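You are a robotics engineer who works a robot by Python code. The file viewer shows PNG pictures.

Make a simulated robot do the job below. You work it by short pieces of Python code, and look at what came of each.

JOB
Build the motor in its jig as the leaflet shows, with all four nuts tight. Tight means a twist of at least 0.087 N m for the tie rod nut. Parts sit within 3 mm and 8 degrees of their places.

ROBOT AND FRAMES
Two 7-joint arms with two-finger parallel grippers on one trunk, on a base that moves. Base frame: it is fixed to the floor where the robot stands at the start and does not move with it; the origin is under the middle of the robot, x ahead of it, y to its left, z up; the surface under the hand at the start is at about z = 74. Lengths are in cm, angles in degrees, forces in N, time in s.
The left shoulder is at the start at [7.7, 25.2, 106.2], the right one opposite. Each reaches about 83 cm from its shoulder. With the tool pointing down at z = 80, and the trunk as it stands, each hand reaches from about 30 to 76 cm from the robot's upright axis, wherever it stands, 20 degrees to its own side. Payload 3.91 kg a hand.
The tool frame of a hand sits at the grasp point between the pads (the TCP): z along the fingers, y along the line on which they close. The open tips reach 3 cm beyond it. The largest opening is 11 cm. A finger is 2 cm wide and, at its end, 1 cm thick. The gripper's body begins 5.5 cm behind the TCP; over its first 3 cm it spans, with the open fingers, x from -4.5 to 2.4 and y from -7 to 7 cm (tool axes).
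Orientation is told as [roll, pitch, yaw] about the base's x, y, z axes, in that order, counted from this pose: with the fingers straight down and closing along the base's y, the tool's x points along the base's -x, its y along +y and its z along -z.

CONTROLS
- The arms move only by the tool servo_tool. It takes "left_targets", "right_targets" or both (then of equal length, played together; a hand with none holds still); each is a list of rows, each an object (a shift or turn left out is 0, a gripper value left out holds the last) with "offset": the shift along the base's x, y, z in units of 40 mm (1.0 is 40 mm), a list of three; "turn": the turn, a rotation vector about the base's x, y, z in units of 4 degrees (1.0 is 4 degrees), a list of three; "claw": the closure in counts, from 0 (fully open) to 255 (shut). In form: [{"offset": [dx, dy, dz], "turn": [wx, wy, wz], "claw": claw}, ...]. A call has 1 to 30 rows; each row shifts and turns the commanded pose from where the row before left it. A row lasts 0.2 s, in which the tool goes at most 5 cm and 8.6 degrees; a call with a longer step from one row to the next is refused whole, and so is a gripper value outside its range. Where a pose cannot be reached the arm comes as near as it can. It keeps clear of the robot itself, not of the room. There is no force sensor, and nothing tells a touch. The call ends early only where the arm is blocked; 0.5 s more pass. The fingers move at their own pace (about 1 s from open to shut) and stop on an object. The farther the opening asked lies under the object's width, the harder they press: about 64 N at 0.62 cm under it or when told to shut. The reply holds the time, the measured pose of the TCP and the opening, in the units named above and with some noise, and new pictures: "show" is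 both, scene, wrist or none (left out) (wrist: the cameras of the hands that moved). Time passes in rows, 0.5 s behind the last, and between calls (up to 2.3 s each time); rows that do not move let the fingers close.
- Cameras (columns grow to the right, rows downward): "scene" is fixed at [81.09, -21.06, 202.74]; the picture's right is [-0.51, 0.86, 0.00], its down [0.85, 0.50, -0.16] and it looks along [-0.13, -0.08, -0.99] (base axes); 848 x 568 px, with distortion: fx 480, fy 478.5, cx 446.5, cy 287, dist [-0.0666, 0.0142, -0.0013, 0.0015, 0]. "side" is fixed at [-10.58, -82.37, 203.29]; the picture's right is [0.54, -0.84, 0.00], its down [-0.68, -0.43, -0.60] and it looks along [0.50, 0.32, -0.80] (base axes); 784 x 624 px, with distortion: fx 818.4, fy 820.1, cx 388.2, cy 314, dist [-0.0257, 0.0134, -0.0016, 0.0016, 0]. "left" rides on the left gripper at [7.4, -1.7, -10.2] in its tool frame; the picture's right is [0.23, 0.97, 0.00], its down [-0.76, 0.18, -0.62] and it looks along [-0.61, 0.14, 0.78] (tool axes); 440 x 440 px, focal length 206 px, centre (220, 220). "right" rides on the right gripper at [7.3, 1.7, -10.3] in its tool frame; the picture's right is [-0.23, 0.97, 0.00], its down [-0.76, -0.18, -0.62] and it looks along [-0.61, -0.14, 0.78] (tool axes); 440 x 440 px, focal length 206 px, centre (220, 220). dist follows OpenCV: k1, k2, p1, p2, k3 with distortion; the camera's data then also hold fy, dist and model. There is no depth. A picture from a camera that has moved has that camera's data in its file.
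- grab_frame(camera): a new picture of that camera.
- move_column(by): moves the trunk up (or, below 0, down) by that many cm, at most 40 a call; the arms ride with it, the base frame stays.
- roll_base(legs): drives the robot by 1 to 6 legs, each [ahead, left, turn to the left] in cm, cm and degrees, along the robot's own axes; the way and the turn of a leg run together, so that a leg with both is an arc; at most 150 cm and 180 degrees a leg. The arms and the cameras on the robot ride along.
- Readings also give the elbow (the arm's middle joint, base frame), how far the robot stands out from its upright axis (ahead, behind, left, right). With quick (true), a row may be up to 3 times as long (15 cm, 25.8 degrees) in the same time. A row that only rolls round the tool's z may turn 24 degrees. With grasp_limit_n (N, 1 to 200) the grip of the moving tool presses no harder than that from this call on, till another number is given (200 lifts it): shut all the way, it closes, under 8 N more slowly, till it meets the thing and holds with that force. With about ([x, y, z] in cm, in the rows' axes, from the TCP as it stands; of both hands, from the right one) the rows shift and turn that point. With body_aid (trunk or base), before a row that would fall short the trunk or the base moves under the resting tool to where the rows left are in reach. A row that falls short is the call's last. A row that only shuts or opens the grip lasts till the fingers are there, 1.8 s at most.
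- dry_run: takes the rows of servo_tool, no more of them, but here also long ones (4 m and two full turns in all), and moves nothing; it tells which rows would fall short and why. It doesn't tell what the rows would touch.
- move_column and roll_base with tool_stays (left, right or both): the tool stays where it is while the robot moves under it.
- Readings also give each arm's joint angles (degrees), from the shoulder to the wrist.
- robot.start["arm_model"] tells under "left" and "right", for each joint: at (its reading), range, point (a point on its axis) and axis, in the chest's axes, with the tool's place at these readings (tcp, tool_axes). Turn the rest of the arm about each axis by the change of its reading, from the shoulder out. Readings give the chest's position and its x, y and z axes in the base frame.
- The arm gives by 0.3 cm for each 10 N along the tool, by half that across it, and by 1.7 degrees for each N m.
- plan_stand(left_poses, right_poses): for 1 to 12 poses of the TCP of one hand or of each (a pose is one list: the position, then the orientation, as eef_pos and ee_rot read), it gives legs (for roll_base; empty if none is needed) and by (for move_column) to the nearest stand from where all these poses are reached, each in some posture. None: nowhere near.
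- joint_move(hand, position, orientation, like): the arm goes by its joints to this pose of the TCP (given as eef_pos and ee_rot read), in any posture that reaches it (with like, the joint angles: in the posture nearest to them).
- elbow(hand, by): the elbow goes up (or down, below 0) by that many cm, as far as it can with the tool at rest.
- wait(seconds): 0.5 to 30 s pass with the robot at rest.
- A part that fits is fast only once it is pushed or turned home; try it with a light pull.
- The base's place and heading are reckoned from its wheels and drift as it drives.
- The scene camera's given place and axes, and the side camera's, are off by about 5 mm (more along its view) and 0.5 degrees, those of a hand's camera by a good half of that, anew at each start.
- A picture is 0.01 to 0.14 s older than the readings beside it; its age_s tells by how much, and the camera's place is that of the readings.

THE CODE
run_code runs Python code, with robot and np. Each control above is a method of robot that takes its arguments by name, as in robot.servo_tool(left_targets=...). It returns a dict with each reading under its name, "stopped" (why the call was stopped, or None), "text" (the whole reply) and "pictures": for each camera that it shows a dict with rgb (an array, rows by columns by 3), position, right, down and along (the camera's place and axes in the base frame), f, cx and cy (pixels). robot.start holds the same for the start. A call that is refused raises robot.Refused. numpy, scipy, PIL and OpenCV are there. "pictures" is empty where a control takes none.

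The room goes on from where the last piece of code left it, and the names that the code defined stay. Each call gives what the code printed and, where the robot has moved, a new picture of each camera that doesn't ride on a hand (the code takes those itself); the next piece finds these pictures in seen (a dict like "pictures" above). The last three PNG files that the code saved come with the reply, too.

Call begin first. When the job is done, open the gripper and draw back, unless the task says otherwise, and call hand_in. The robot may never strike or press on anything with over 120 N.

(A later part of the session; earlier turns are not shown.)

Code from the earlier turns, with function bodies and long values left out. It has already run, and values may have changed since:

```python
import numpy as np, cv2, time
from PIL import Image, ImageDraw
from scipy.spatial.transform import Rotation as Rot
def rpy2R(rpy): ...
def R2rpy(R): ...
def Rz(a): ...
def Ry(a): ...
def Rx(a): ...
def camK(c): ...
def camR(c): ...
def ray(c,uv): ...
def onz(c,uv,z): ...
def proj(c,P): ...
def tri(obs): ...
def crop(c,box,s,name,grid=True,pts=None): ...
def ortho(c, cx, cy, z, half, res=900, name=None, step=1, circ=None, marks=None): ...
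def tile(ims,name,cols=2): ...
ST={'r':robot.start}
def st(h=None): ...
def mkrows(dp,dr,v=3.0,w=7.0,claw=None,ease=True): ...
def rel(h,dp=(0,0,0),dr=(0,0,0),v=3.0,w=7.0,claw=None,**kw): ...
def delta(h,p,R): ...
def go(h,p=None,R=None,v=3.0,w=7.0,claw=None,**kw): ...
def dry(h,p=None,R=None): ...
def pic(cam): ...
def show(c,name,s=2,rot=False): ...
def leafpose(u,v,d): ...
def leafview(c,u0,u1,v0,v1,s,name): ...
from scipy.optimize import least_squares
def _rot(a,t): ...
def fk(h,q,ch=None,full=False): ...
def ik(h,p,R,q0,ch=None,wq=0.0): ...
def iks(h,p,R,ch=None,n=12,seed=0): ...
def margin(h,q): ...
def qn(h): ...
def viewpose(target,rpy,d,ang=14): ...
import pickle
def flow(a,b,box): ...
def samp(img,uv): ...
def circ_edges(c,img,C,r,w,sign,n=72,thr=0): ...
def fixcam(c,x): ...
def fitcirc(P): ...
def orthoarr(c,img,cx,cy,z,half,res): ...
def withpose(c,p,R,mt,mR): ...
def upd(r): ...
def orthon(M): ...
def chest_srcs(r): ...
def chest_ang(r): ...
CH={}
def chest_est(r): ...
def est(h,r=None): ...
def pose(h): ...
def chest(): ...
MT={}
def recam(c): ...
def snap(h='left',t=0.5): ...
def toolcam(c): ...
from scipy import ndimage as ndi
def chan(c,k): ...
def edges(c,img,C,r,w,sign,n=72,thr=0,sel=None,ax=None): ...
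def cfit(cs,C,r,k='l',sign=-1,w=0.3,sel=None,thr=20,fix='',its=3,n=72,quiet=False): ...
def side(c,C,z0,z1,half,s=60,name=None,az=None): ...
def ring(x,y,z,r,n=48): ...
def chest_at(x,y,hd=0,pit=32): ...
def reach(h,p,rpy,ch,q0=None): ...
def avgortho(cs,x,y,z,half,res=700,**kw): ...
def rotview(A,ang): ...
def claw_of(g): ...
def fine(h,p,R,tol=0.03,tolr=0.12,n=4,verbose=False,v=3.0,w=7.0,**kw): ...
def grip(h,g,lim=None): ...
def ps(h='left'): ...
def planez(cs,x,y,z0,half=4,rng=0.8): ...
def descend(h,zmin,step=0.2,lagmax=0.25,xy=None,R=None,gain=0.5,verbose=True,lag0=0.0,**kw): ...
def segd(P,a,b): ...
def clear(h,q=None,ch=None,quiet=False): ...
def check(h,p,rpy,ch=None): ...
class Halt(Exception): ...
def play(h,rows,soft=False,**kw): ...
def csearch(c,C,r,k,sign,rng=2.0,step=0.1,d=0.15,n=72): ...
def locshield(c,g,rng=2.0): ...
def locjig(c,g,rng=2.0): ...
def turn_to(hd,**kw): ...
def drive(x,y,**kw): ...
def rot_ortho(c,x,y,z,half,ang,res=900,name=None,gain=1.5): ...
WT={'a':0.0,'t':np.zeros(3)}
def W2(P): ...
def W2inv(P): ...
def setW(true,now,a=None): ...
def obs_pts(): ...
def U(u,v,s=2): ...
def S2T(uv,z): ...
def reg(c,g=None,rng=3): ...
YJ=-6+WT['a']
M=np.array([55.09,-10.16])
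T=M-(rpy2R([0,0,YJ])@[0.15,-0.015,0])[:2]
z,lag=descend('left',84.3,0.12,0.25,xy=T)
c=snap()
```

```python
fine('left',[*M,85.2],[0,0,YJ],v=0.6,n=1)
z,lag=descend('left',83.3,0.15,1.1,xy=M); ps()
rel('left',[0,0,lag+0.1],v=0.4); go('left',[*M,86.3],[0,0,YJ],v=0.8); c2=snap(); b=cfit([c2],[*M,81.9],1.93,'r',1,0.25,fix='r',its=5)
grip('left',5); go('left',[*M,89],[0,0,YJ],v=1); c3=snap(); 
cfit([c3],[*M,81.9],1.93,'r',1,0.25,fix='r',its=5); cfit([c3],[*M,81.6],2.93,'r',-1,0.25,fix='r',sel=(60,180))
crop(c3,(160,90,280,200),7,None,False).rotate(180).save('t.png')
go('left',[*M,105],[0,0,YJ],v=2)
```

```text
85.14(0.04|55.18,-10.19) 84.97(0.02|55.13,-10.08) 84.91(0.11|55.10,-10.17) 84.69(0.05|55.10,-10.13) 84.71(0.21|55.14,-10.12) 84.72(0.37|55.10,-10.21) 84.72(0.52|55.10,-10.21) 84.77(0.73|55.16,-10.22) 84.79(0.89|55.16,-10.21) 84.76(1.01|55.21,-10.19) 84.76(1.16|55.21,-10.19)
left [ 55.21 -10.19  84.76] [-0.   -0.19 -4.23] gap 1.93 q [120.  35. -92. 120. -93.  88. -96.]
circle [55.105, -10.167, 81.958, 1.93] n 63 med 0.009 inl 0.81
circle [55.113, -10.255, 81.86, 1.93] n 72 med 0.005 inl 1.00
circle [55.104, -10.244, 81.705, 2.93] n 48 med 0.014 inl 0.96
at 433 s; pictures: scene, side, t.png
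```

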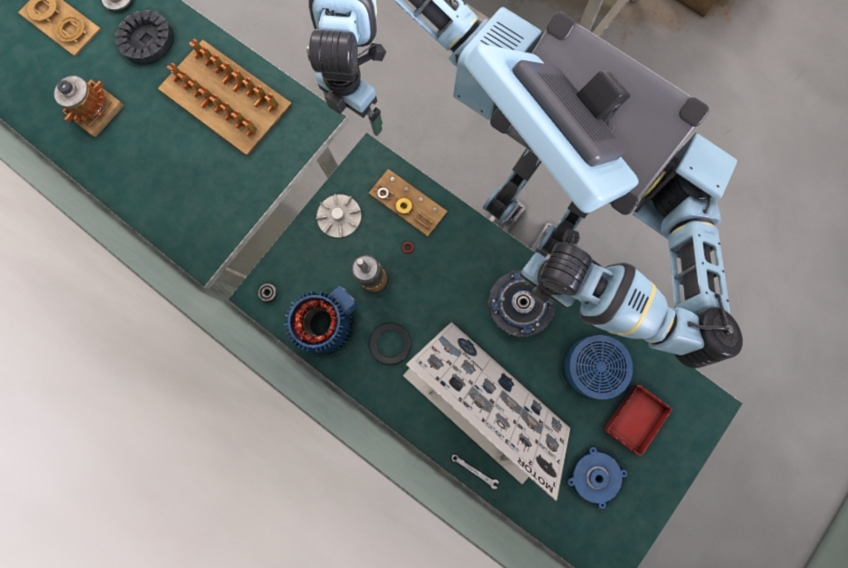

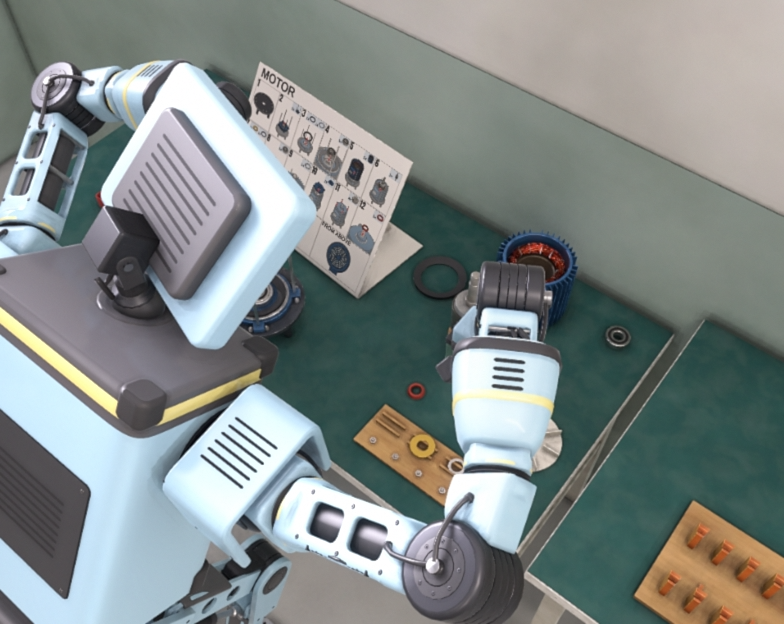

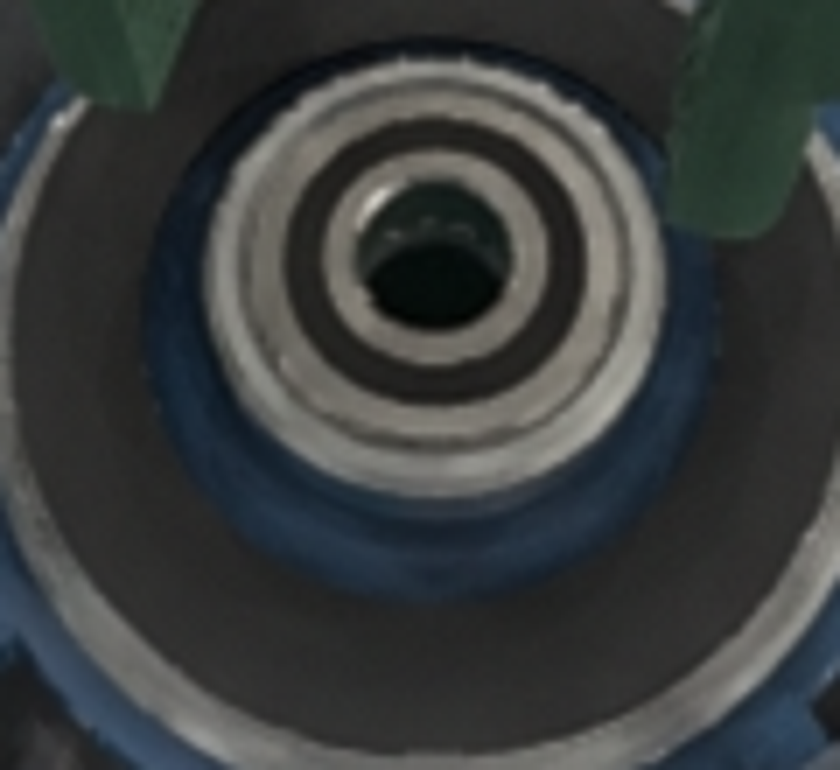

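```python
go('left',[52,14,108],[0,0,0],v=3); st()
print(np.array(ST['r']['right_eef_pos']),est('right')[0])
qr,e=ik('right',np.array([55,-50,110.]),[0,0,0],np.array([140,30,-80,110,70,-100,60.]),wq=0.002); print(qr.round(),e)
r=upd(robot.joint_move(hand='right',position=[55,-50,110],orientation=[0,0,0],like=qr.tolist())); st(); clear('right')
```

```text
left [52.51, 14.08, 107.99] [-0.3, 0.0, 0.1] gap 5.06 q [149.0, 71.6, -80.8, 118.1, -64.2, 115.3, -123.3] el [35.23, 35.29, 112.25]
right [45.82, -62.98, 111.23] [0.0, -0.1, -3.2] gap 11.01 q [38.0, 115.7, 21.4, 112.7, 125.0, -102.6, 30.3] el [18.55, -74.39, 121.86]
t 435.9 base [12.54, -19.28, -3.4] chest [18.55, -19.57, 107.18] [-32.4, 19.0]
[ 45.82 -62.98 111.23] [ 45.4  -63.32 111.2 ]
[ 146.   53.  -79.  106.  113. -114.   55.] 0.0007078528157854041
left [52.52, 14.09, 107.98] [-0.3, 0.0, 0.1] gap 5.06 q [150.1, 71.6, -82.0, 118.0, -64.1, 115.1, -123.4] el [35.13, 35.41, 112.69]
right [55.03, -50.06, 109.92] [0.1, 0.1, 0.1] gap 11.01 q [146.3, 54.2, -79.2, 106.5, 113.9, -113.9, 55.4] el [37.12, -71.27, 115.25]
t 440.5 base [12.54, -19.28, -3.4] chest [18.71, -19.53, 107.09] [-32.4, 19.0]
   clear [(22.4, 'body', 'shaft'), (24.5, 'wrist', 'shaft'), (26.3, 'body', 'rotor')]
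at 440 s; pictures: scene, side
```

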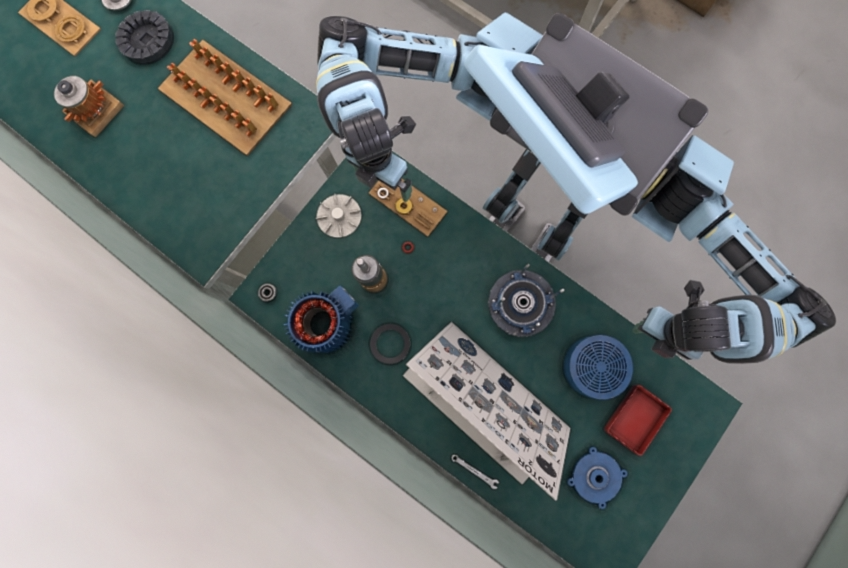

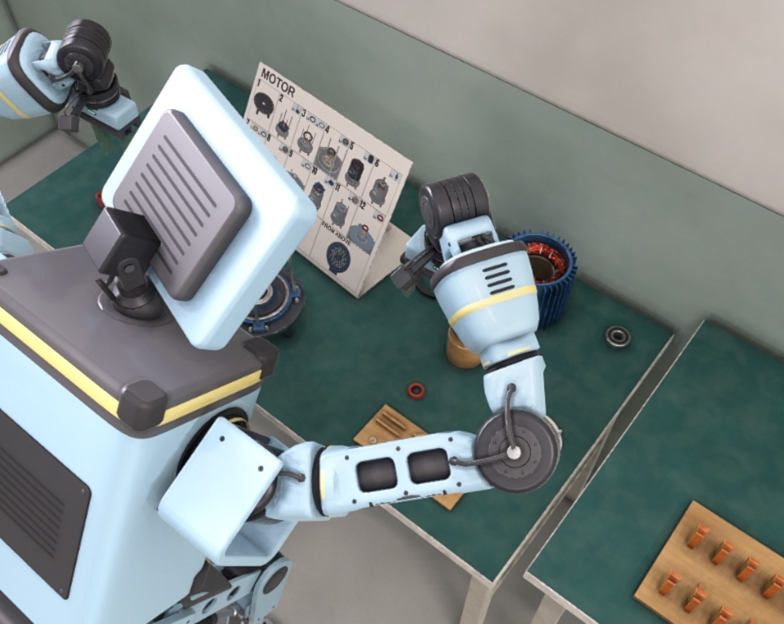

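```python
c=pic('right'); p,R=est('right'); dd=np.array(ST['r']['right_eef_pos'])-p
mtR=np.array([7.33,1.7,-10.32]); MT['right']=(mtR,camR(c)@R); print(R.T@(c['position']-p-dd),MT['right'][1])
M=np.array([55.1,-10.19]); CR=[]
go('right',[54,-30,104],[0,0,0],claw=claw_of(5))
seq=[([M[0]+2,M[1],101],[0,0,YJ],True),([*M,88],[0,0,YJ],False),([*M,100],[0,0,YJ],False),([*M,100],[0,0,YJ-90],True),([*M,88],[0,0,YJ-90],False),([*M,100],[0,0,YJ-90],False),([*M,100],[0,0,YJ-180],True),([*M,88],[0,0,YJ-180],False),([*M,100],[0,0,YJ-180],False),([M[0],M[1]-3,101],[0,0,-90],False),([M[0],M[1]-9,101],[15,0,0],True),([M[0]-6,M[1]-2,101],[0,-12,30],True)]
for p,rpy,_ in seq: check('right',p,rpy)
```

```text
[  7.31   1.76 -10.33] [[-0.23  0.97 -0.  ]
 [-0.76 -0.18 -0.62]
 [-0.61 -0.14  0.78]]
[ 57.1  -10.19 101.  ] [0, 0, np.float64(-4.331224056240111)] [141.  -7. -88.  77. 108. -94.  85.] err 0.00   clear [(10.1, 'body', 'motor'), (12.8, 'wrist', 'motor'), (14.6, 'cam', 'motor')]
[ 55.1  -10.19  88.  ] [0, 0, np.float64(-4.331224056240111)] [129.  -6. -95.  87.  97. -84.  93.] err 0.00   clear [(-2.9, 'body', 'motor'), (-0.3, 'wrist', 'motor'), (1.5, 'cam', 'motor')]
[ 55.1  -10.19 100.  ] [0, 0, np.float64(-4.331224056240111)] [141.  -6. -88.  82. 108. -93.  90.] err 0.00   clear [(9.1, 'body', 'motor'), (11.7, 'wrist', 'motor'), (13.5, 'cam', 'motor')]
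[ 55.1  -10.19 100.  ] [0, 0, np.float64(-94.33122405624012)] [ 157.   -8. -107.   82.  129.  -77.  171.] err 0.00   clear [(9.1, 'body', 'motor'), (11.7, 'wrist', 'motor'), (13.5, 'cam', 'motor')]
[ 55.1  -10.19  88.  ] [0, 0, np.float64(-94.33122405624012)] [ 154.  -14. -122.   87.  130.  -58.  171.] err 0.00   clear [(-2.9, 'body', 'motor'), (-0.3, 'wrist', 'motor'), (1.5, 'cam', 'motor')]
[ 55.1  -10.19 100.  ] [0, 0, np.float64(-94.33122405624012)] [ 157.   -8. -107.   82.  129.  -77.  171.] err 0.00   clear [(9.1, 'body', 'motor'), (11.7, 'wrist', 'motor'), (13.5, 'cam', 'motor')]
[ 55.1  -10.19 100.  ] [0, 0, np.float64(-184.3312240562401)] [135.  -6. -82.  82. 102. -98. -89.] err 0.00   clear [(9.1, 'body', 'motor'), (11.7, 'wrist', 'motor'), (13.5, 'cam', 'motor')]
[ 55.1  -10.19  88.  ] [0, 0, np.float64(-184.3312240562401)] [126.  -6. -93.  87.  94. -87. -87.] err 0.00   clear [(-2.9, 'body', 'motor'), (-0.3, 'wrist', 'motor'), (1.5, 'cam', 'motor')]
[ 55.1  -10.19 100.  ] [0, 0, np.float64(-184.3312240562401)] [135.  -6. -82.  82. 102. -98. -89.] err 0.00   clear [(9.1, 'body', 'motor'), (11.7, 'wrist', 'motor'), (13.5, 'cam', 'motor')]
[ 55.1  -13.19 101.  ] [0, 0, -90] [151.  -1. -98.  87. 120. -84. 171.] err 0.00   clear [(10.1, 'body', 'motor'), (12.7, 'wrist', 'motor'), (14.6, 'cam', 'motor')]
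[ 55.1  -19.19 101.  ] [15, 0, 0] [135.  17. -82. 104. 107. -83.  85.] err 0.00   clear [(10.3, 'body', 'motor'), (12.9, 'wrist', 'motor'), (15.4, 'cam', 'motor')]
[ 49.1  -12.19 101.  ] [0, -12, 30] [142.   1. -83. 106. 100. -87.  73.] err 0.00   clear [(9.9, 'body', 'motor'), (12.5, 'wrist', 'motor'), (15.1, 'cam', 'motor')]
at 443 s; pictures: scene, side
```

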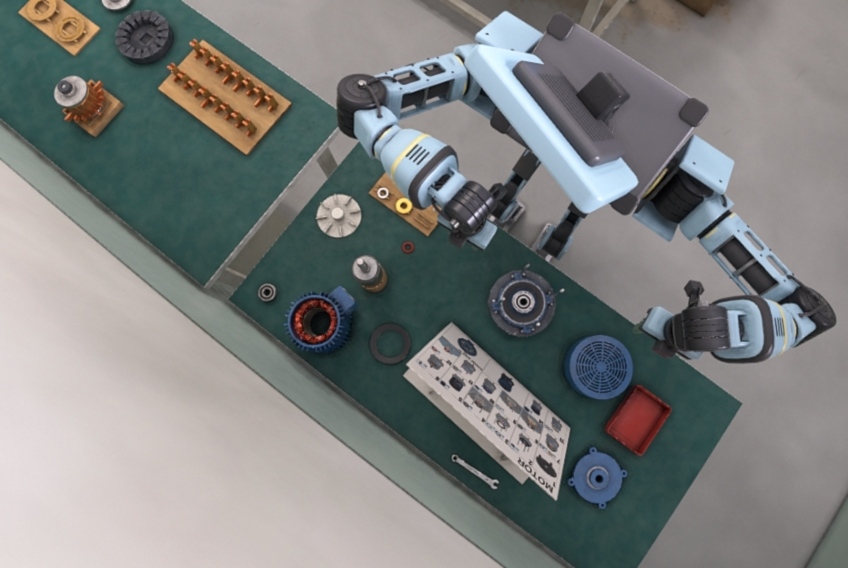

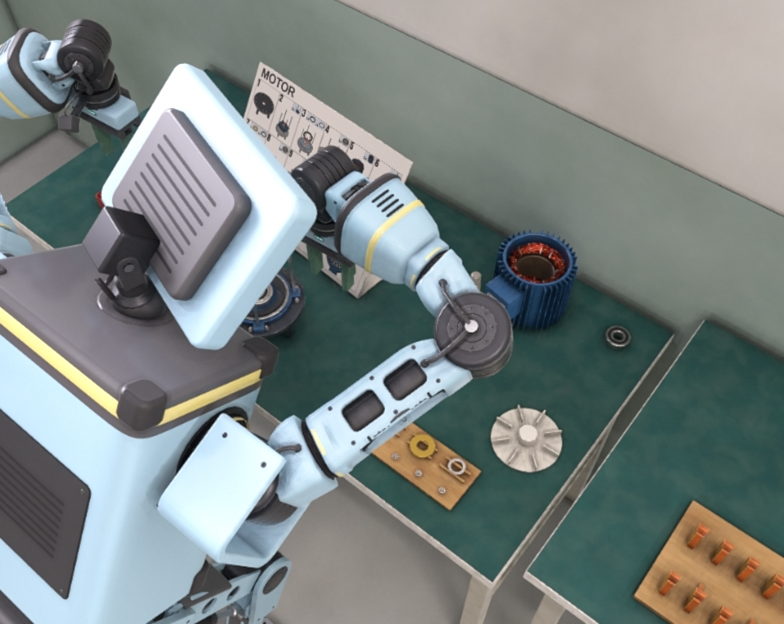

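```python
go('right',[M[0]+1,M[1],101],[0,0,YJ]); CR=[snap('right')]; MR=locjig(CR[0],M,1.0)
assert np.linalg.norm(MR-M)<0.6
for k in (0,90,180):
    go('right',[*M,100],[0,0,YJ+k]); 
    if k: CR.append(snap('right'))
    fine('right',[*M,99],[0,0,YJ+k],n=1); go('right',[*M,88],[0,0,YJ+k],v=1.5); CR.append(snap('right')); go('right',[*M,100.5],[0,0,YJ+k],v=2)
go('right',[*M,101],[0,0,90])
for p,rpy in [([M[0],M[1]-9,101],[15,0,0]),([M[0]-6,M[1]-2,101],[0,-12,30]),([M[0]-1,M[1]-1,102],[0,0,-50])]:
    go('right',p,rpy); CR.append(snap('right'))
go('right',[56,-25,104],[0,0,0]); CR.append(snap('right'))
tile([ortho(c,*M,80.5,10,340,step=0) for c in CR[:8]],'t.png',4)
```

```text
circle [55.208, -10.42, 79.54, 8.85] n 66 med 0.052 inl 0.48
at 484 s; pictures: scene, side, t.png
```

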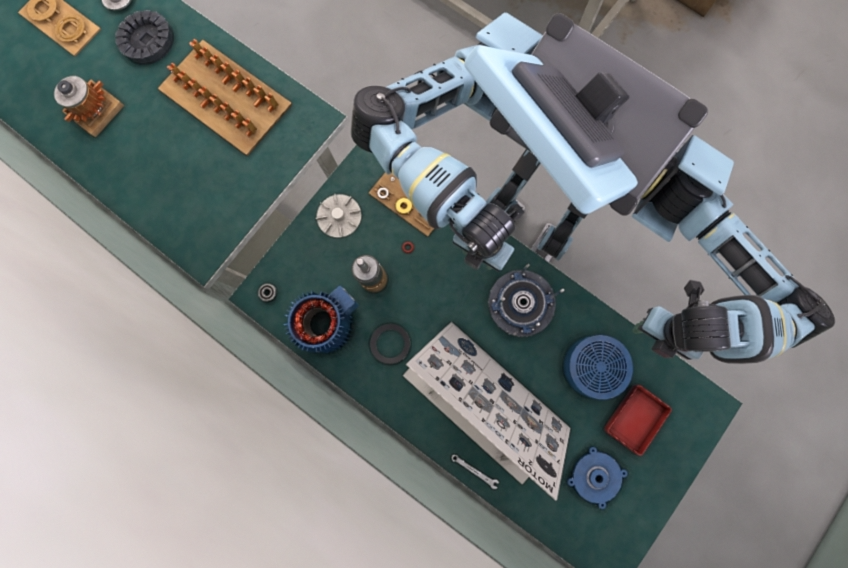

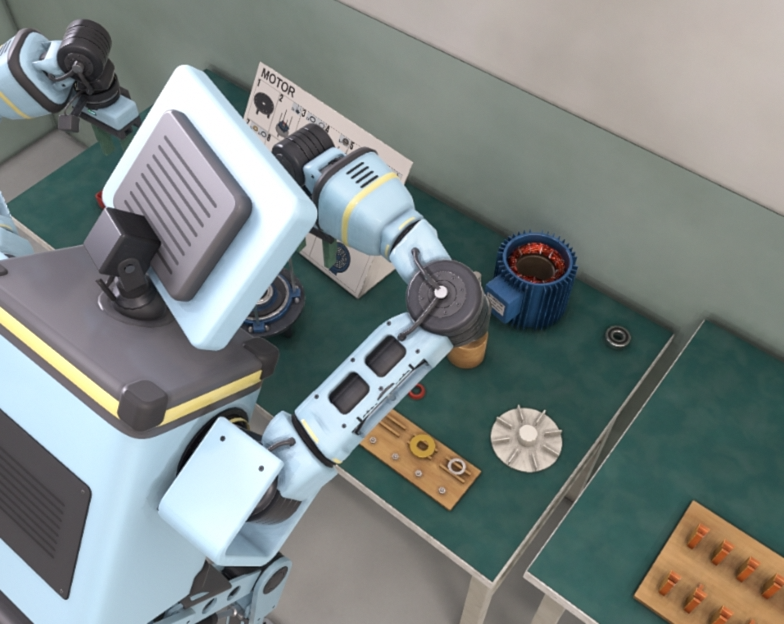

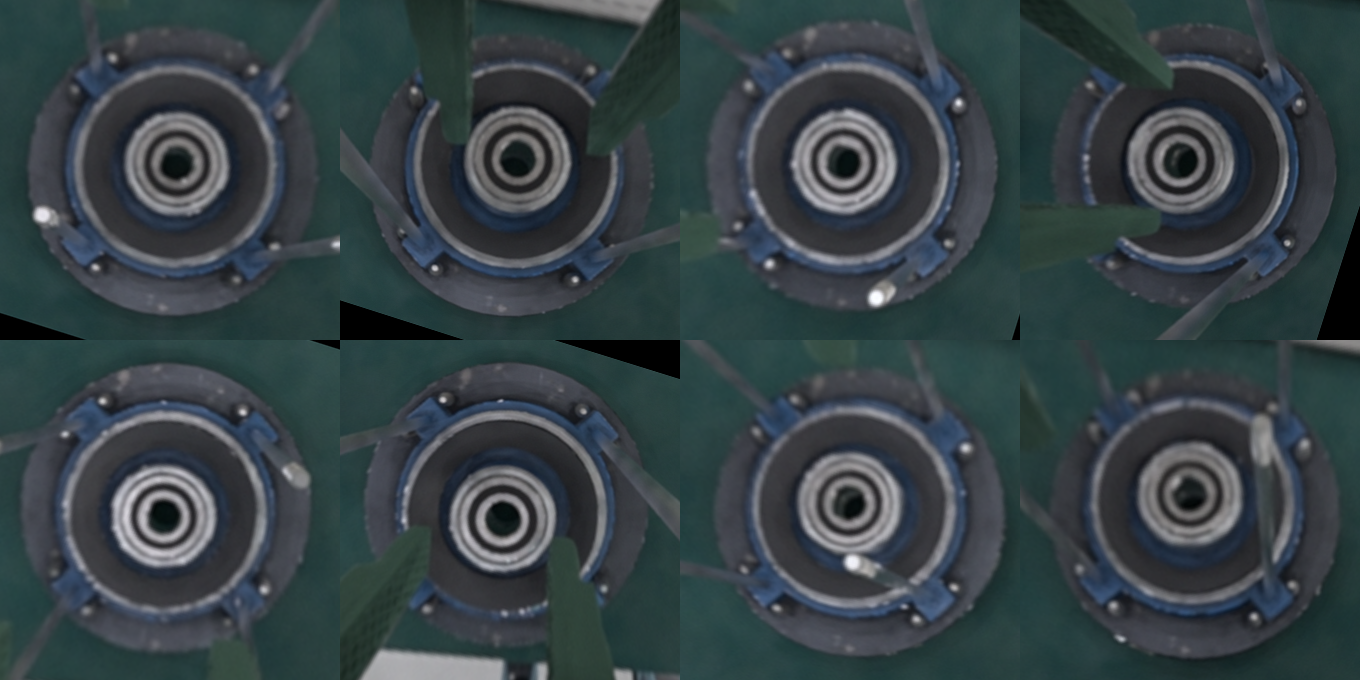

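```python
for c in CR: recam(c)
xm=np.zeros(6); C=np.r_[M,0.]; circs=[(79.54,8.85,'g-r',1,None,15),(81.75,1.93,'r',1,None,40),(81.65,2.92,'r',-1,(60,180),40),(80.87,5.87,'r',-1,(0,110),40)]; rs=np.array([k[1] for k in circs])
for it,w in enumerate((0.45,0.3,0.2)):
    cs=[fixcam(c,xm) for c in CR]
    E=[[edges(c,chan(c,k),[C[0],C[1],z+C[2]],r,min(w,0.3) if r<3 else w,sg,72,thr,sel) for (z,r,k,sg,sel,thr) in circs] for c in cs]
    def res(x):
        out=[x[:3]*0.15,x[3:6]*0.15,(x[9:]-rs)*0.5]
        for c,e in zip(CR,E):
            c=fixcam(c,x[:6])
            for j,ee in enumerate(e):
                if len(ee): out.append(np.linalg.norm(onz(c,ee,circs[j][0]+x[8])[:,:2]-x[6:8],axis=1)-x[9+j])
        return np.concatenate(out)
    s=least_squares(res,np.r_[xm,C,rs],loss='cauchy',f_scale=0.04); xm=s.x[:6]; C=s.x[6:9]; print(s.x.round(3),np.median(np.abs(s.fun)))
t0,M0=MT['right']; MT['right']=(t0+M0.T@xm[:3],Rot.from_rotvec(np.radians(xm[3:6])).as_matrix()@M0)
for c in CR:
    recam(c); print(cfit([c],[C[0],C[1],81.75+C[2]],1.93,'r',1,0.25,fix='zr',quiet=True)[:2]-C[:2],end=' ')
c=CR[1]; g=c['gap']/2; pts=[[x,s*(g+t),3] for x in(-1,1) for s in(-1,1) for t in(0,1)]; crop(c,(150,130,300,250),6,None,False,pts=proj(toolcam(c),pts)).rotate(180).save('t.png')
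pickle.dump({'MT':MT,'CH':CH},open('calib.pkl','wb'))
```

```text
[  0.29  -0.16   0.01  -0.06   0.13   0.01  55.15 -10.2   -0.15   8.83   1.89   2.92   5.89] 0.031222772693010437
[  0.29  -0.18   0.04  -0.08   0.09  -0.01  55.15 -10.2   -0.17   8.82   1.88   2.92   5.89] 0.03223583931630758
[  0.29  -0.18   0.04  -0.08   0.09  -0.01  55.15 -10.2   -0.17   8.82   1.88   2.92   5.89] 0.032449816864972725
[-0.01  0.03] [-0.01  0.01] [0.04 0.03] [0.03 0.01] [0.04 0.  ] [-0.03 -0.02] [-0.02  0.06] [-0.05  0.04] [0.01 0.03] [0.04 0.05]
at 484 s; pictures: t.png
```

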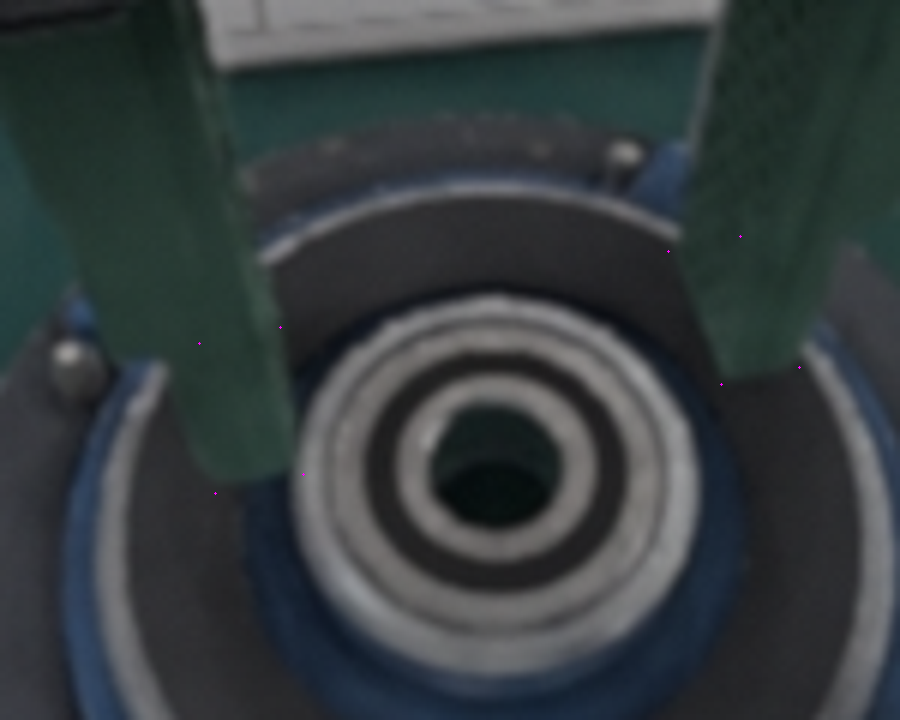

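```python
go('right',[55,-45,107],[0,0,0],claw=0)
drive(21,-26.5); turn_to(1.5)
c=snap('right'); ps('right'); show(c,'l.png',2,True)
C=csearch(c,[*W2([58.3,-45.8]),74.3],1.55,'r-g',-1,4.0,d=0.25); print(C,W2([58.3,-45.8]))
```

```text
base [21.32, -26.4, -3.5]
base [21.16, -26.6, 1.6]
right [ 65.57 -48.6  106.96] [-0.09  0.22  4.46] gap 11.0 q [ 148.   49.  -86.  110.  114. -106.   62.]
[ 57.55 -44.63  74.3 ] [ 57.75 -44.63]
at 489 s; pictures: scene, side, l.png
```

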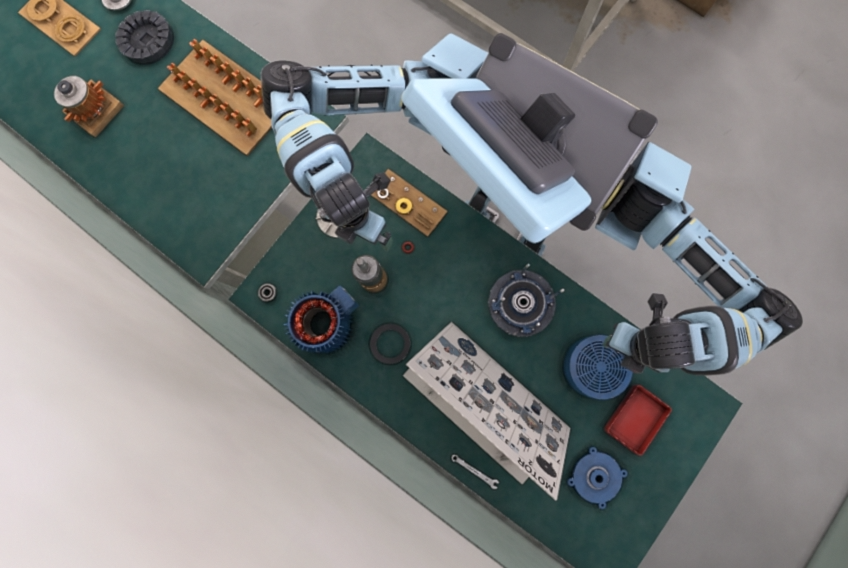

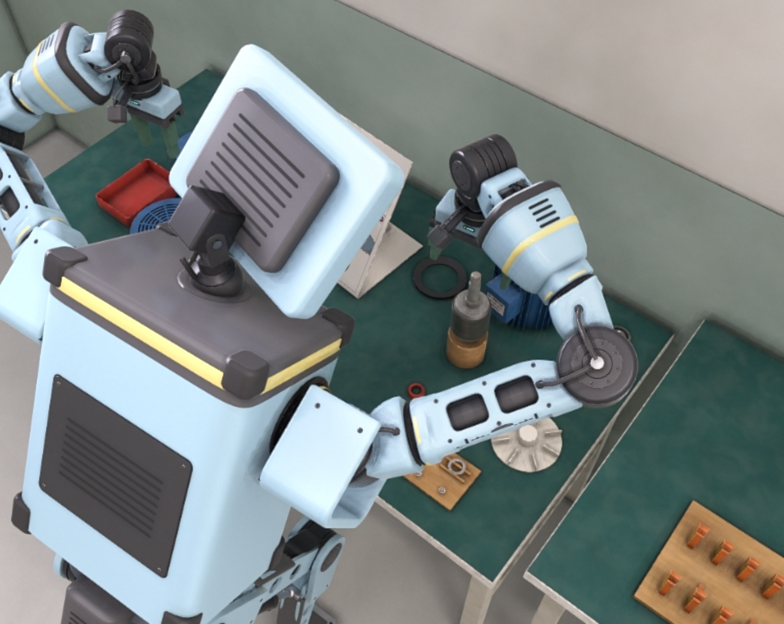

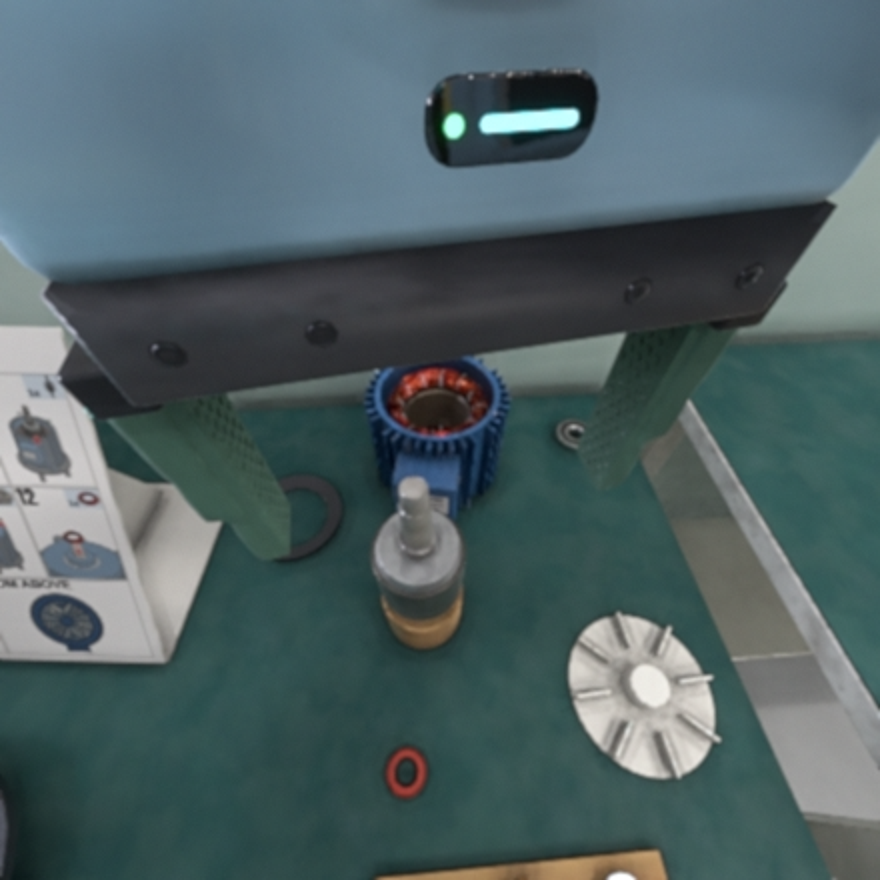

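```python
print(S2T((316,321),87.5),W2(S2T((316,321),87.5)))
VS=[]
go('right',[76,-53,106],[0,0,0])
for p,rpy in [([84,-53,102],[0,0,0]),([88,-52,98],[0,0,0]),([86,-54,96],[0,0,90]),([86,-52,97],[0,0,170])]:
    check('right',p,rpy)
go('right',[84,-53,102],[0,0,0]); VS.append(snap('right')); clear('right')
show(VS[0],'l.png',2.5,True)
```

```text
[ 87.57 -53.06] [ 87.22 -51.03]
[ 84 -53 102] [0, 0, 0] [ 139.   34.  -93.   66.  100. -102.   34.] err 0.00   clear [(14.0, 'body', 'shaft'), (14.7, 'cam', 'shaft'), (16.5, 'wrist', 'shaft')]
[ 88 -52  98] [0, 0, 0] [135.  27. -94.  53.  98. -98.  28.] err 0.00   clear [(12.6, 'cam', 'shaft'), (13.7, 'fore', 'shaft'), (13.9, 'body', 'stator')]
[ 86 -54  96] [0, 0, 90] [133.  34. -92.  63.  96. -97. -59.] err 0.00   clear [(9.8, 'body', 'shaft'), (11.9, 'body', 'stator'), (12.1, 'body', 'rotor')]
[ 86 -52  97] [0, 0, 170] [ 133.   32.  -91.   63.   96.  -98. -137.] err 0.00   clear [(12.9, 'body', 'shaft'), (12.9, 'body', 'stator'), (13.4, 'fore', 'shaft')]
   clear [(14.0, 'body', 'shaft'), (14.7, 'cam', 'shaft'), (16.4, 'wrist', 'shaft')]
at 492 s; pictures: scene, side, l.png
```

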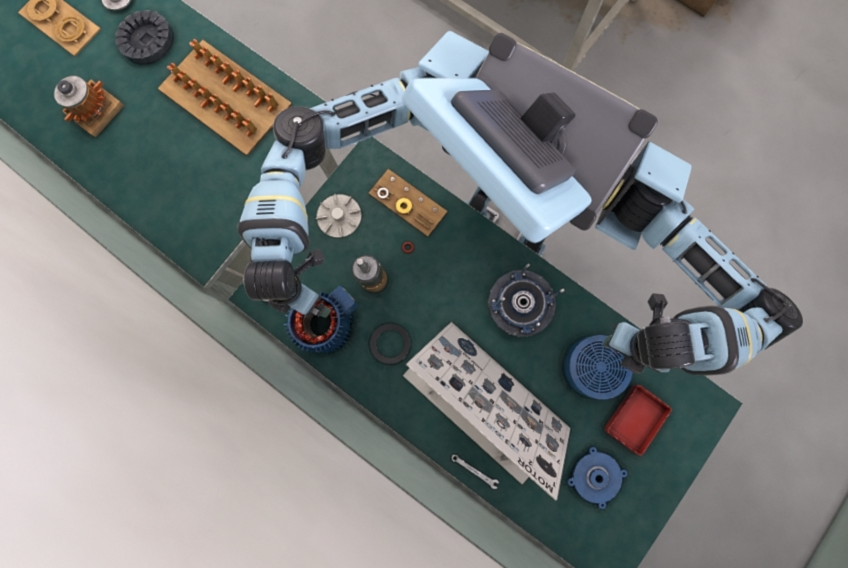

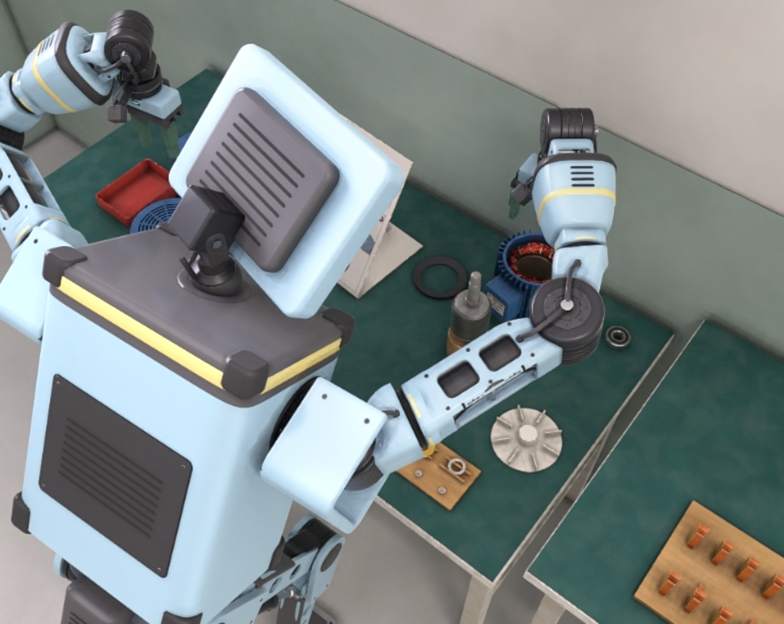

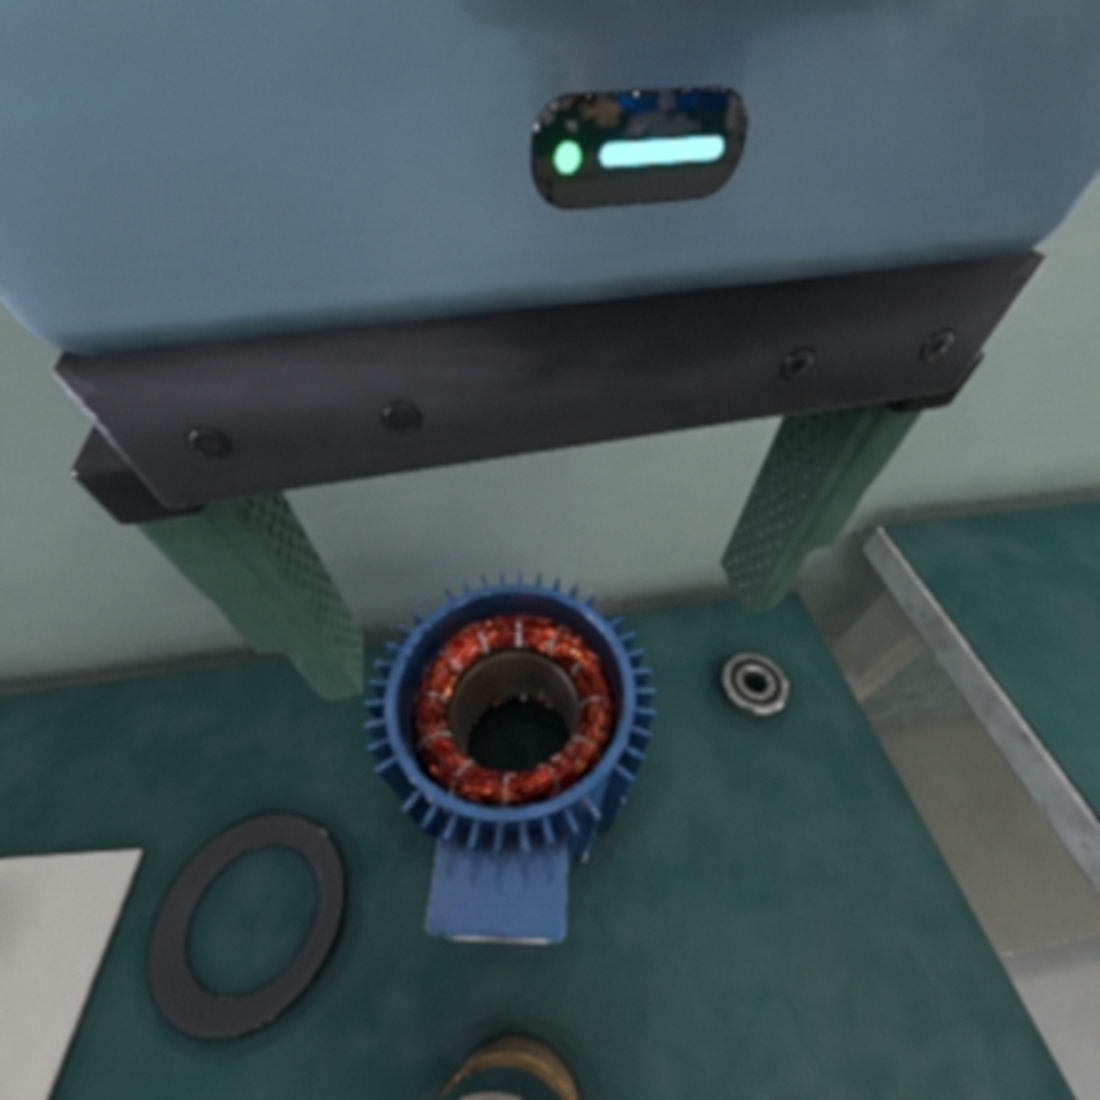

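```python
for p,rpy in [([89,-51.5,96],[0,0,0]),([86,-51.5,93],[0,0,0]),([86,-51.5,95],[0,0,85]),([86,-52,95],[0,0,-70])]:
    go('right',p,rpy); VS.append(snap('right')); clear('right')
go('right',[86,-52,98],[0,0,0])
C=csearch(VS[1],[87.2,-51,87.3],5.9,'b',1,2.0); print(C)
a=cfit(VS,C,5.9,'b',1,0.5,sel=(0,100),its=4); b=cfit(VS,a[:3],6.4,'b',-1,0.3,its=4)
tile([ortho(VS[1],a[0],a[1],a[2],9.5,700),ortho(VS[2],a[0],a[1],a[2]-3,9.5,700),side(VS[3],a[:2],70,90,10,35),side(VS[2],a[:2],70,90,10,35)],'t.png')
```

```text
clear [(11.4, 'cam', 'shaft'), (11.9, 'body', 'stator'), (12.1, 'fore', 'shaft')]
   clear [(7.5, 'cam', 'shaft'), (9.0, 'body', 'stator'), (10.8, 'body', 'shaft')]
   clear [(8.2, 'body', 'shaft'), (10.6, 'body', 'rotor'), (10.8, 'body', 'stator')]
   clear [(9.4, 'body', 'shaft'), (10.9, 'body', 'stator'), (11.4, 'body', 'rotor')]
[ 87.7 -51.4  87.3]
circle [87.894, -51.515, 86.95, 5.849] n 200 med 0.030 inl 0.78
circle [87.906, -51.508, 86.96, 6.403] n 330 med 0.031 inl 0.67
at 507 s; pictures: scene, side, t.png
```

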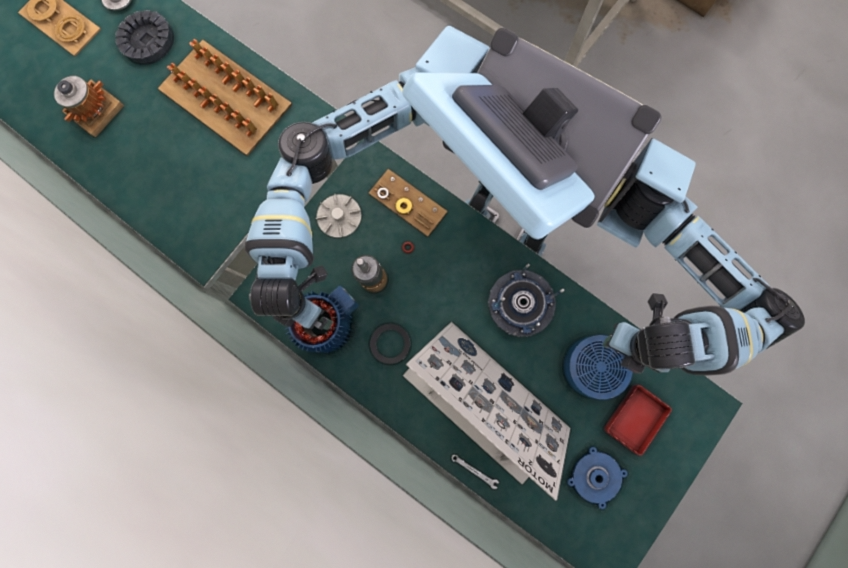

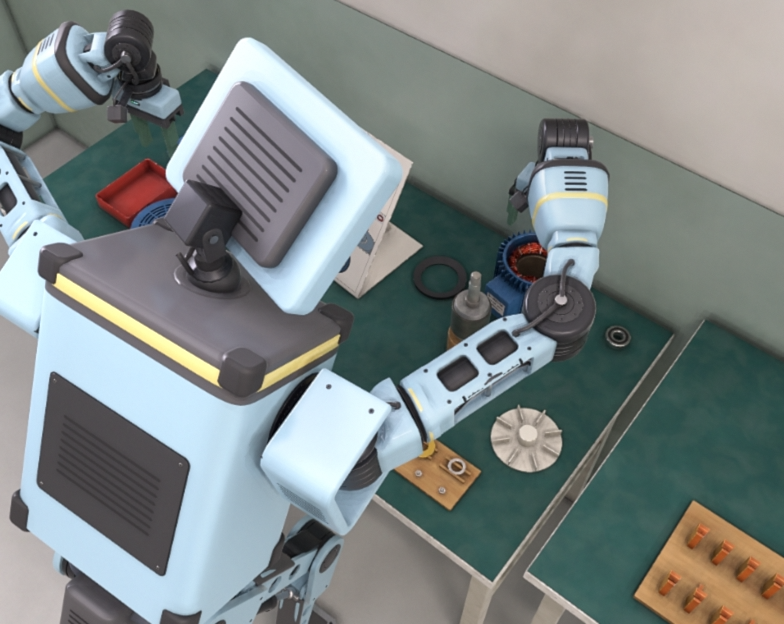

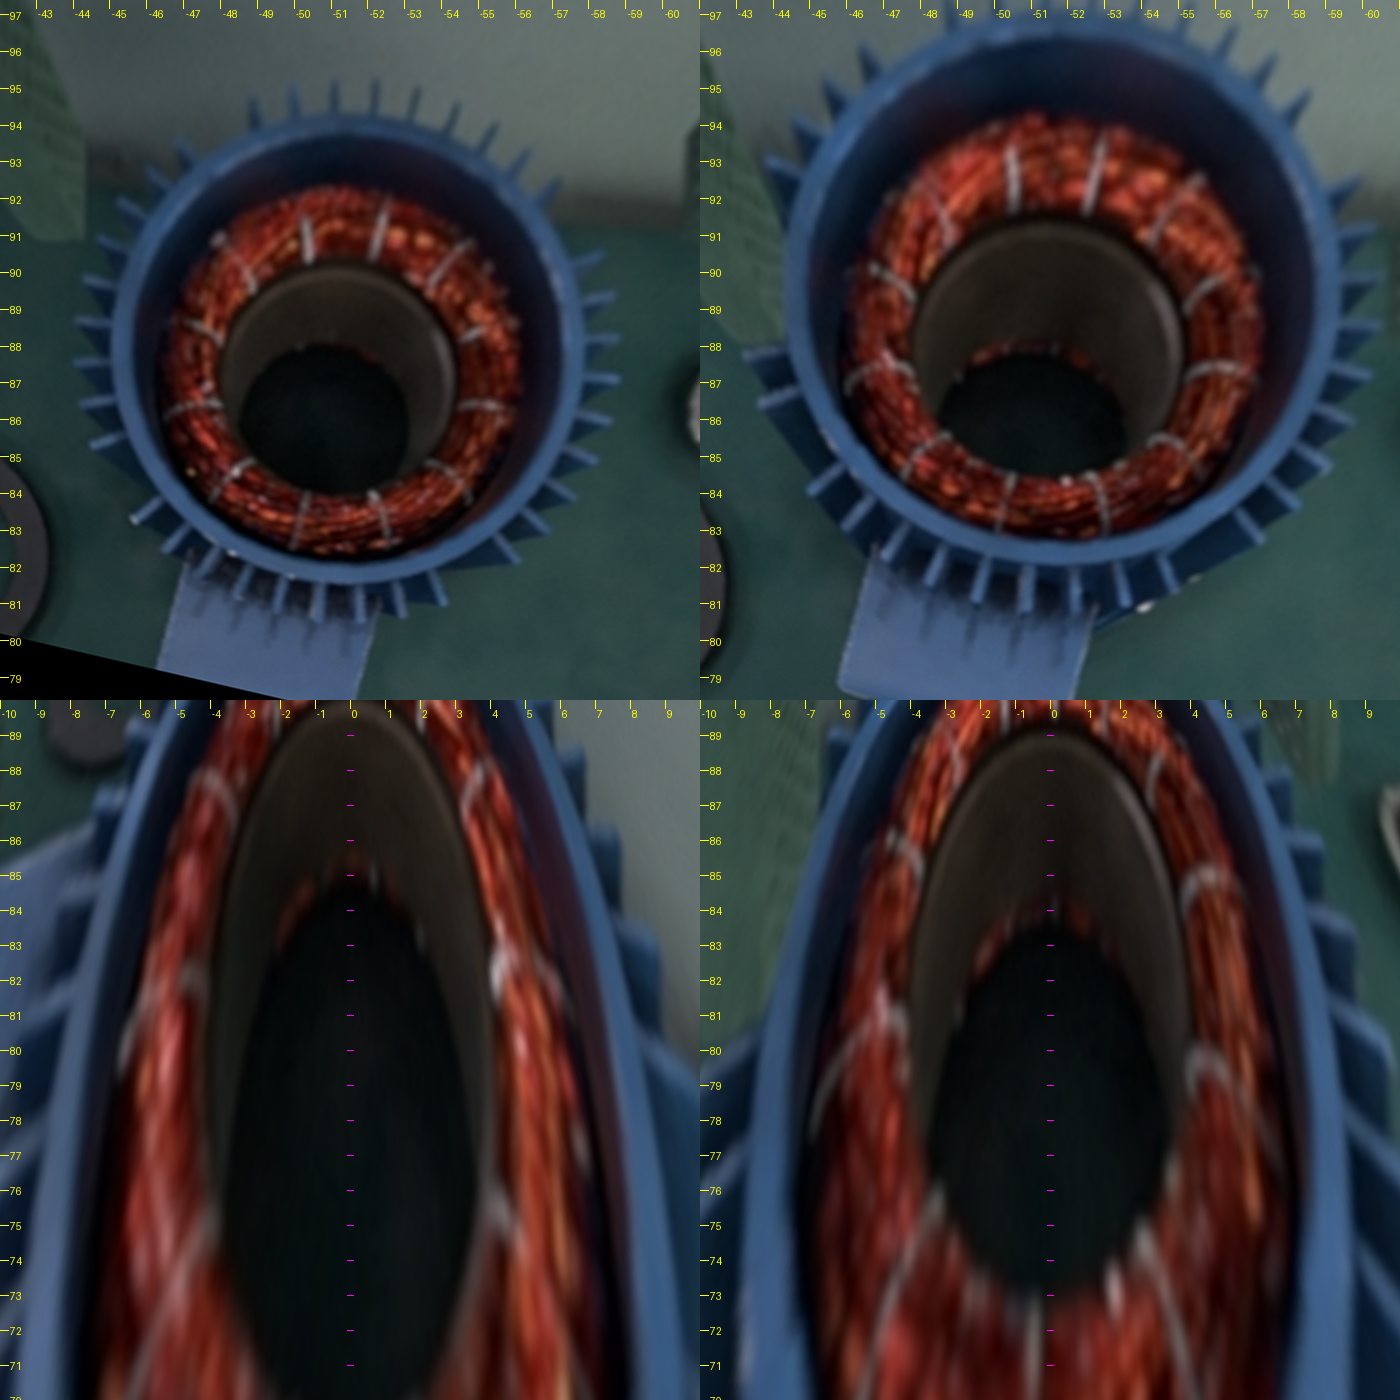

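```python
SC=np.array([87.9,-51.51])
for z in (82,83,84): cfit(VS,[*SC,z],3.6,'r-g',1,0.5,sel=(100,180),fix='xy',its=4)
for z in (84,85): cfit(VS,[*SC,z],3.7,'r-g',1,0.5,sel=(0,70),fix='xy',its=4)
for z in (84,85): cfit(VS,[*SC,z],5.4,'r-g',-1,0.5,sel=(100,180),fix='xy',its=4)
for z in (77,78): cfit(VS,[*SC,z],3.5,'r',-1,0.5,sel=(110,180),fix='xy',its=4)
def finangle(cs,C,z,r=6.95):
    a=np.arange(0,360,0.25); out=[]
    for c in cs:
        P=np.c_[C[0]+r*np.cos(np.radians(a)),C[1]+r*np.sin(np.radians(a)),np.full(len(a),z)]; uv=proj(c,P); v=ndi.map_coordinates(chan(c,'b'),[uv[:,1],uv[:,0]],order=1,cval=np.nan)
        out.append(v)
    return a,np.nanmean(out,0)
ims=[]
for z in (86.8,85.0,82.8):
    A=avgortho(VS,*SC,z,9,460); I=Image.fromarray(np.clip(A*1.5,0,255).astype(np.uint8)).rotate(-30.3,Image.BICUBIC); D=ImageDraw.Draw(I); D.line([(230,0),(230,460)],fill=(255,0,255)); D.line([(0,230),(460,230)],fill=(255,0,255)); ims.append(I)
tile(ims,'t.png',3)
```

```text
circle [87.9, -51.51, 84.112, 3.807] n 159 med 0.072 inl 0.37
circle [87.9, -51.51, 84.141, 3.805] n 159 med 0.078 inl 0.38
circle [87.9, -51.51, 84.144, 3.803] n 159 med 0.077 inl 0.36
circle [87.9, -51.51, 84.907, 3.834] n 140 med 0.060 inl 0.48
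circle [87.9, -51.51, 84.92, 3.836] n 139 med 0.058 inl 0.47
circle [87.9, -51.51, 85.471, 5.093] n 160 med 0.069 inl 0.39
circle [87.9, -51.51, 85.472, 5.092] n 160 med 0.070 inl 0.39
circle [87.9, -51.51, 76.682, 3.888] n 48 med 0.053 inl 0.48
circle [87.9, -51.51, 76.712, 3.874] n 48 med 0.050 inl 0.50
at 507 s; pictures: t.png
```

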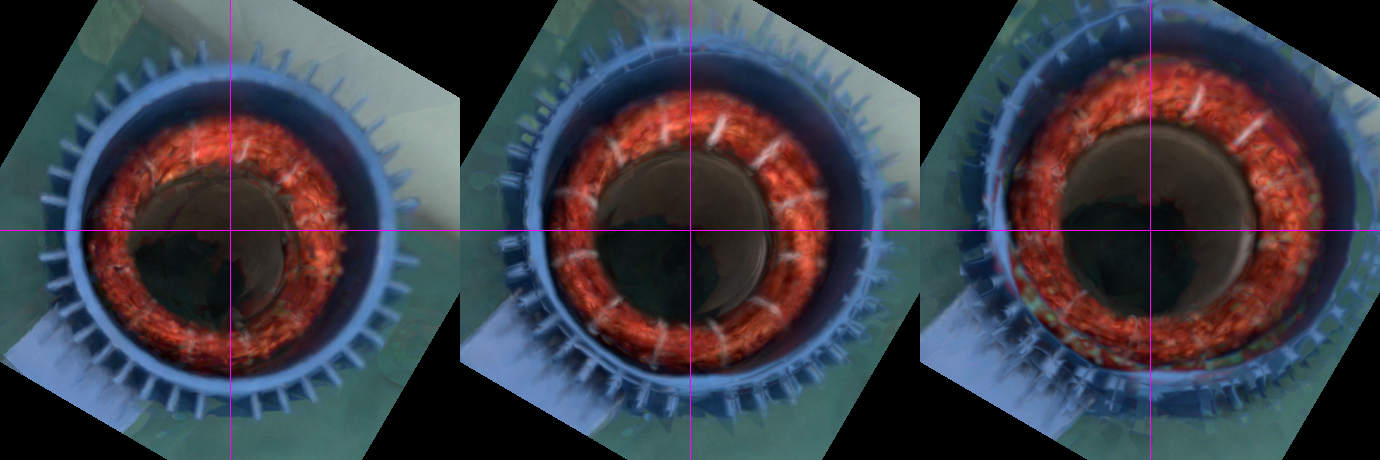

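```python
YS=-14.7
for p,y in [((*SC,82.1),YS),((*SC,107),YS),((70,-38,107),-10),((55,-10,107),-4),((55,-10,88.5),-4)]: check('right',p,[0,0,y])
fine('right',[*SC,92],[0,0,YS],v=1.5,n=1,claw=None) ; grip('right',1.5,lim=200)
c=snap('right'); a=cfit([c],[*SC,86.95],5.87,'b',1,0.3,fix='z'); b=cfit([c],[*SC,86.95],6.4,'b',-1,0.3,fix='z')
fine('right',[*SC,83.5],[0,0,YS],v=0.8,n=1); z,lag=descend('right',82.1,0.3,0.25,xy=SC); ps('right'); clear('right')
c0=snap('right'); show(c0,'l.png',2,True)
```

```text
[ 87.9  -51.51  82.1 ] [0, 0, -14.7] [116.  28. -91.  56.  88. -84.  44.] err 0.00   clear [(-2.0, 'body', 'stator'), (0.6, 'wrist', 'stator'), (1.5, 'body', 'box')]
[ 87.9  -51.51 107.  ] [0, 0, -14.7] [ 139.   21.  -89.   42.   96. -107.   38.] err 0.00   clear [(18.1, 'fore', 'shaft'), (20.2, 'upper', 'shaft'), (20.5, 'cam', 'shaft')]
[ 70 -38 107] [0, 0, -10] [ 143.   30.  -86.   96.  111. -102.   81.] err 0.00   clear [(14.8, 'body', 'shaft'), (17.1, 'body', 'leaflet'), (18.3, 'wrist', 'shaft')]
[ 55 -10 107] [0, 0, -4] [148. -13. -81.  81. 115. -96. 103.] err 0.00   clear [(16.1, 'body', 'motor'), (18.7, 'wrist', 'motor'), (20.5, 'cam', 'motor')]
[ 55.  -10.   88.5] [0, 0, -4] [124. -13. -91.  91.  92. -88. 110.] err 0.00   clear [(-2.4, 'body', 'motor'), (0.2, 'wrist', 'motor'), (2.1, 'cam', 'motor')]
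circle [87.874, -51.471, 86.95, 5.823] n 63 med 0.020 inl 0.84
circle [87.928, -51.49, 86.95, 6.418] n 59 med 0.017 inl 0.83
83.16(-0.02|87.86,-51.45) 82.86(-0.02|87.91,-51.59) 82.55(-0.03|87.90,-51.56) 82.22(-0.06|87.96,-51.50) 82.03(-0.07|87.88,-51.55)
right [ 87.88 -51.55  82.03] [ -0.04   0.06 -14.65] gap 1.52 q [117.  29. -90.  57.  88. -85.  45.]
   clear [(-2.0, 'body', 'stator'), (0.6, 'wrist', 'stator'), (1.5, 'body', 'box')]
at 517 s; pictures: scene, side, l.png
```

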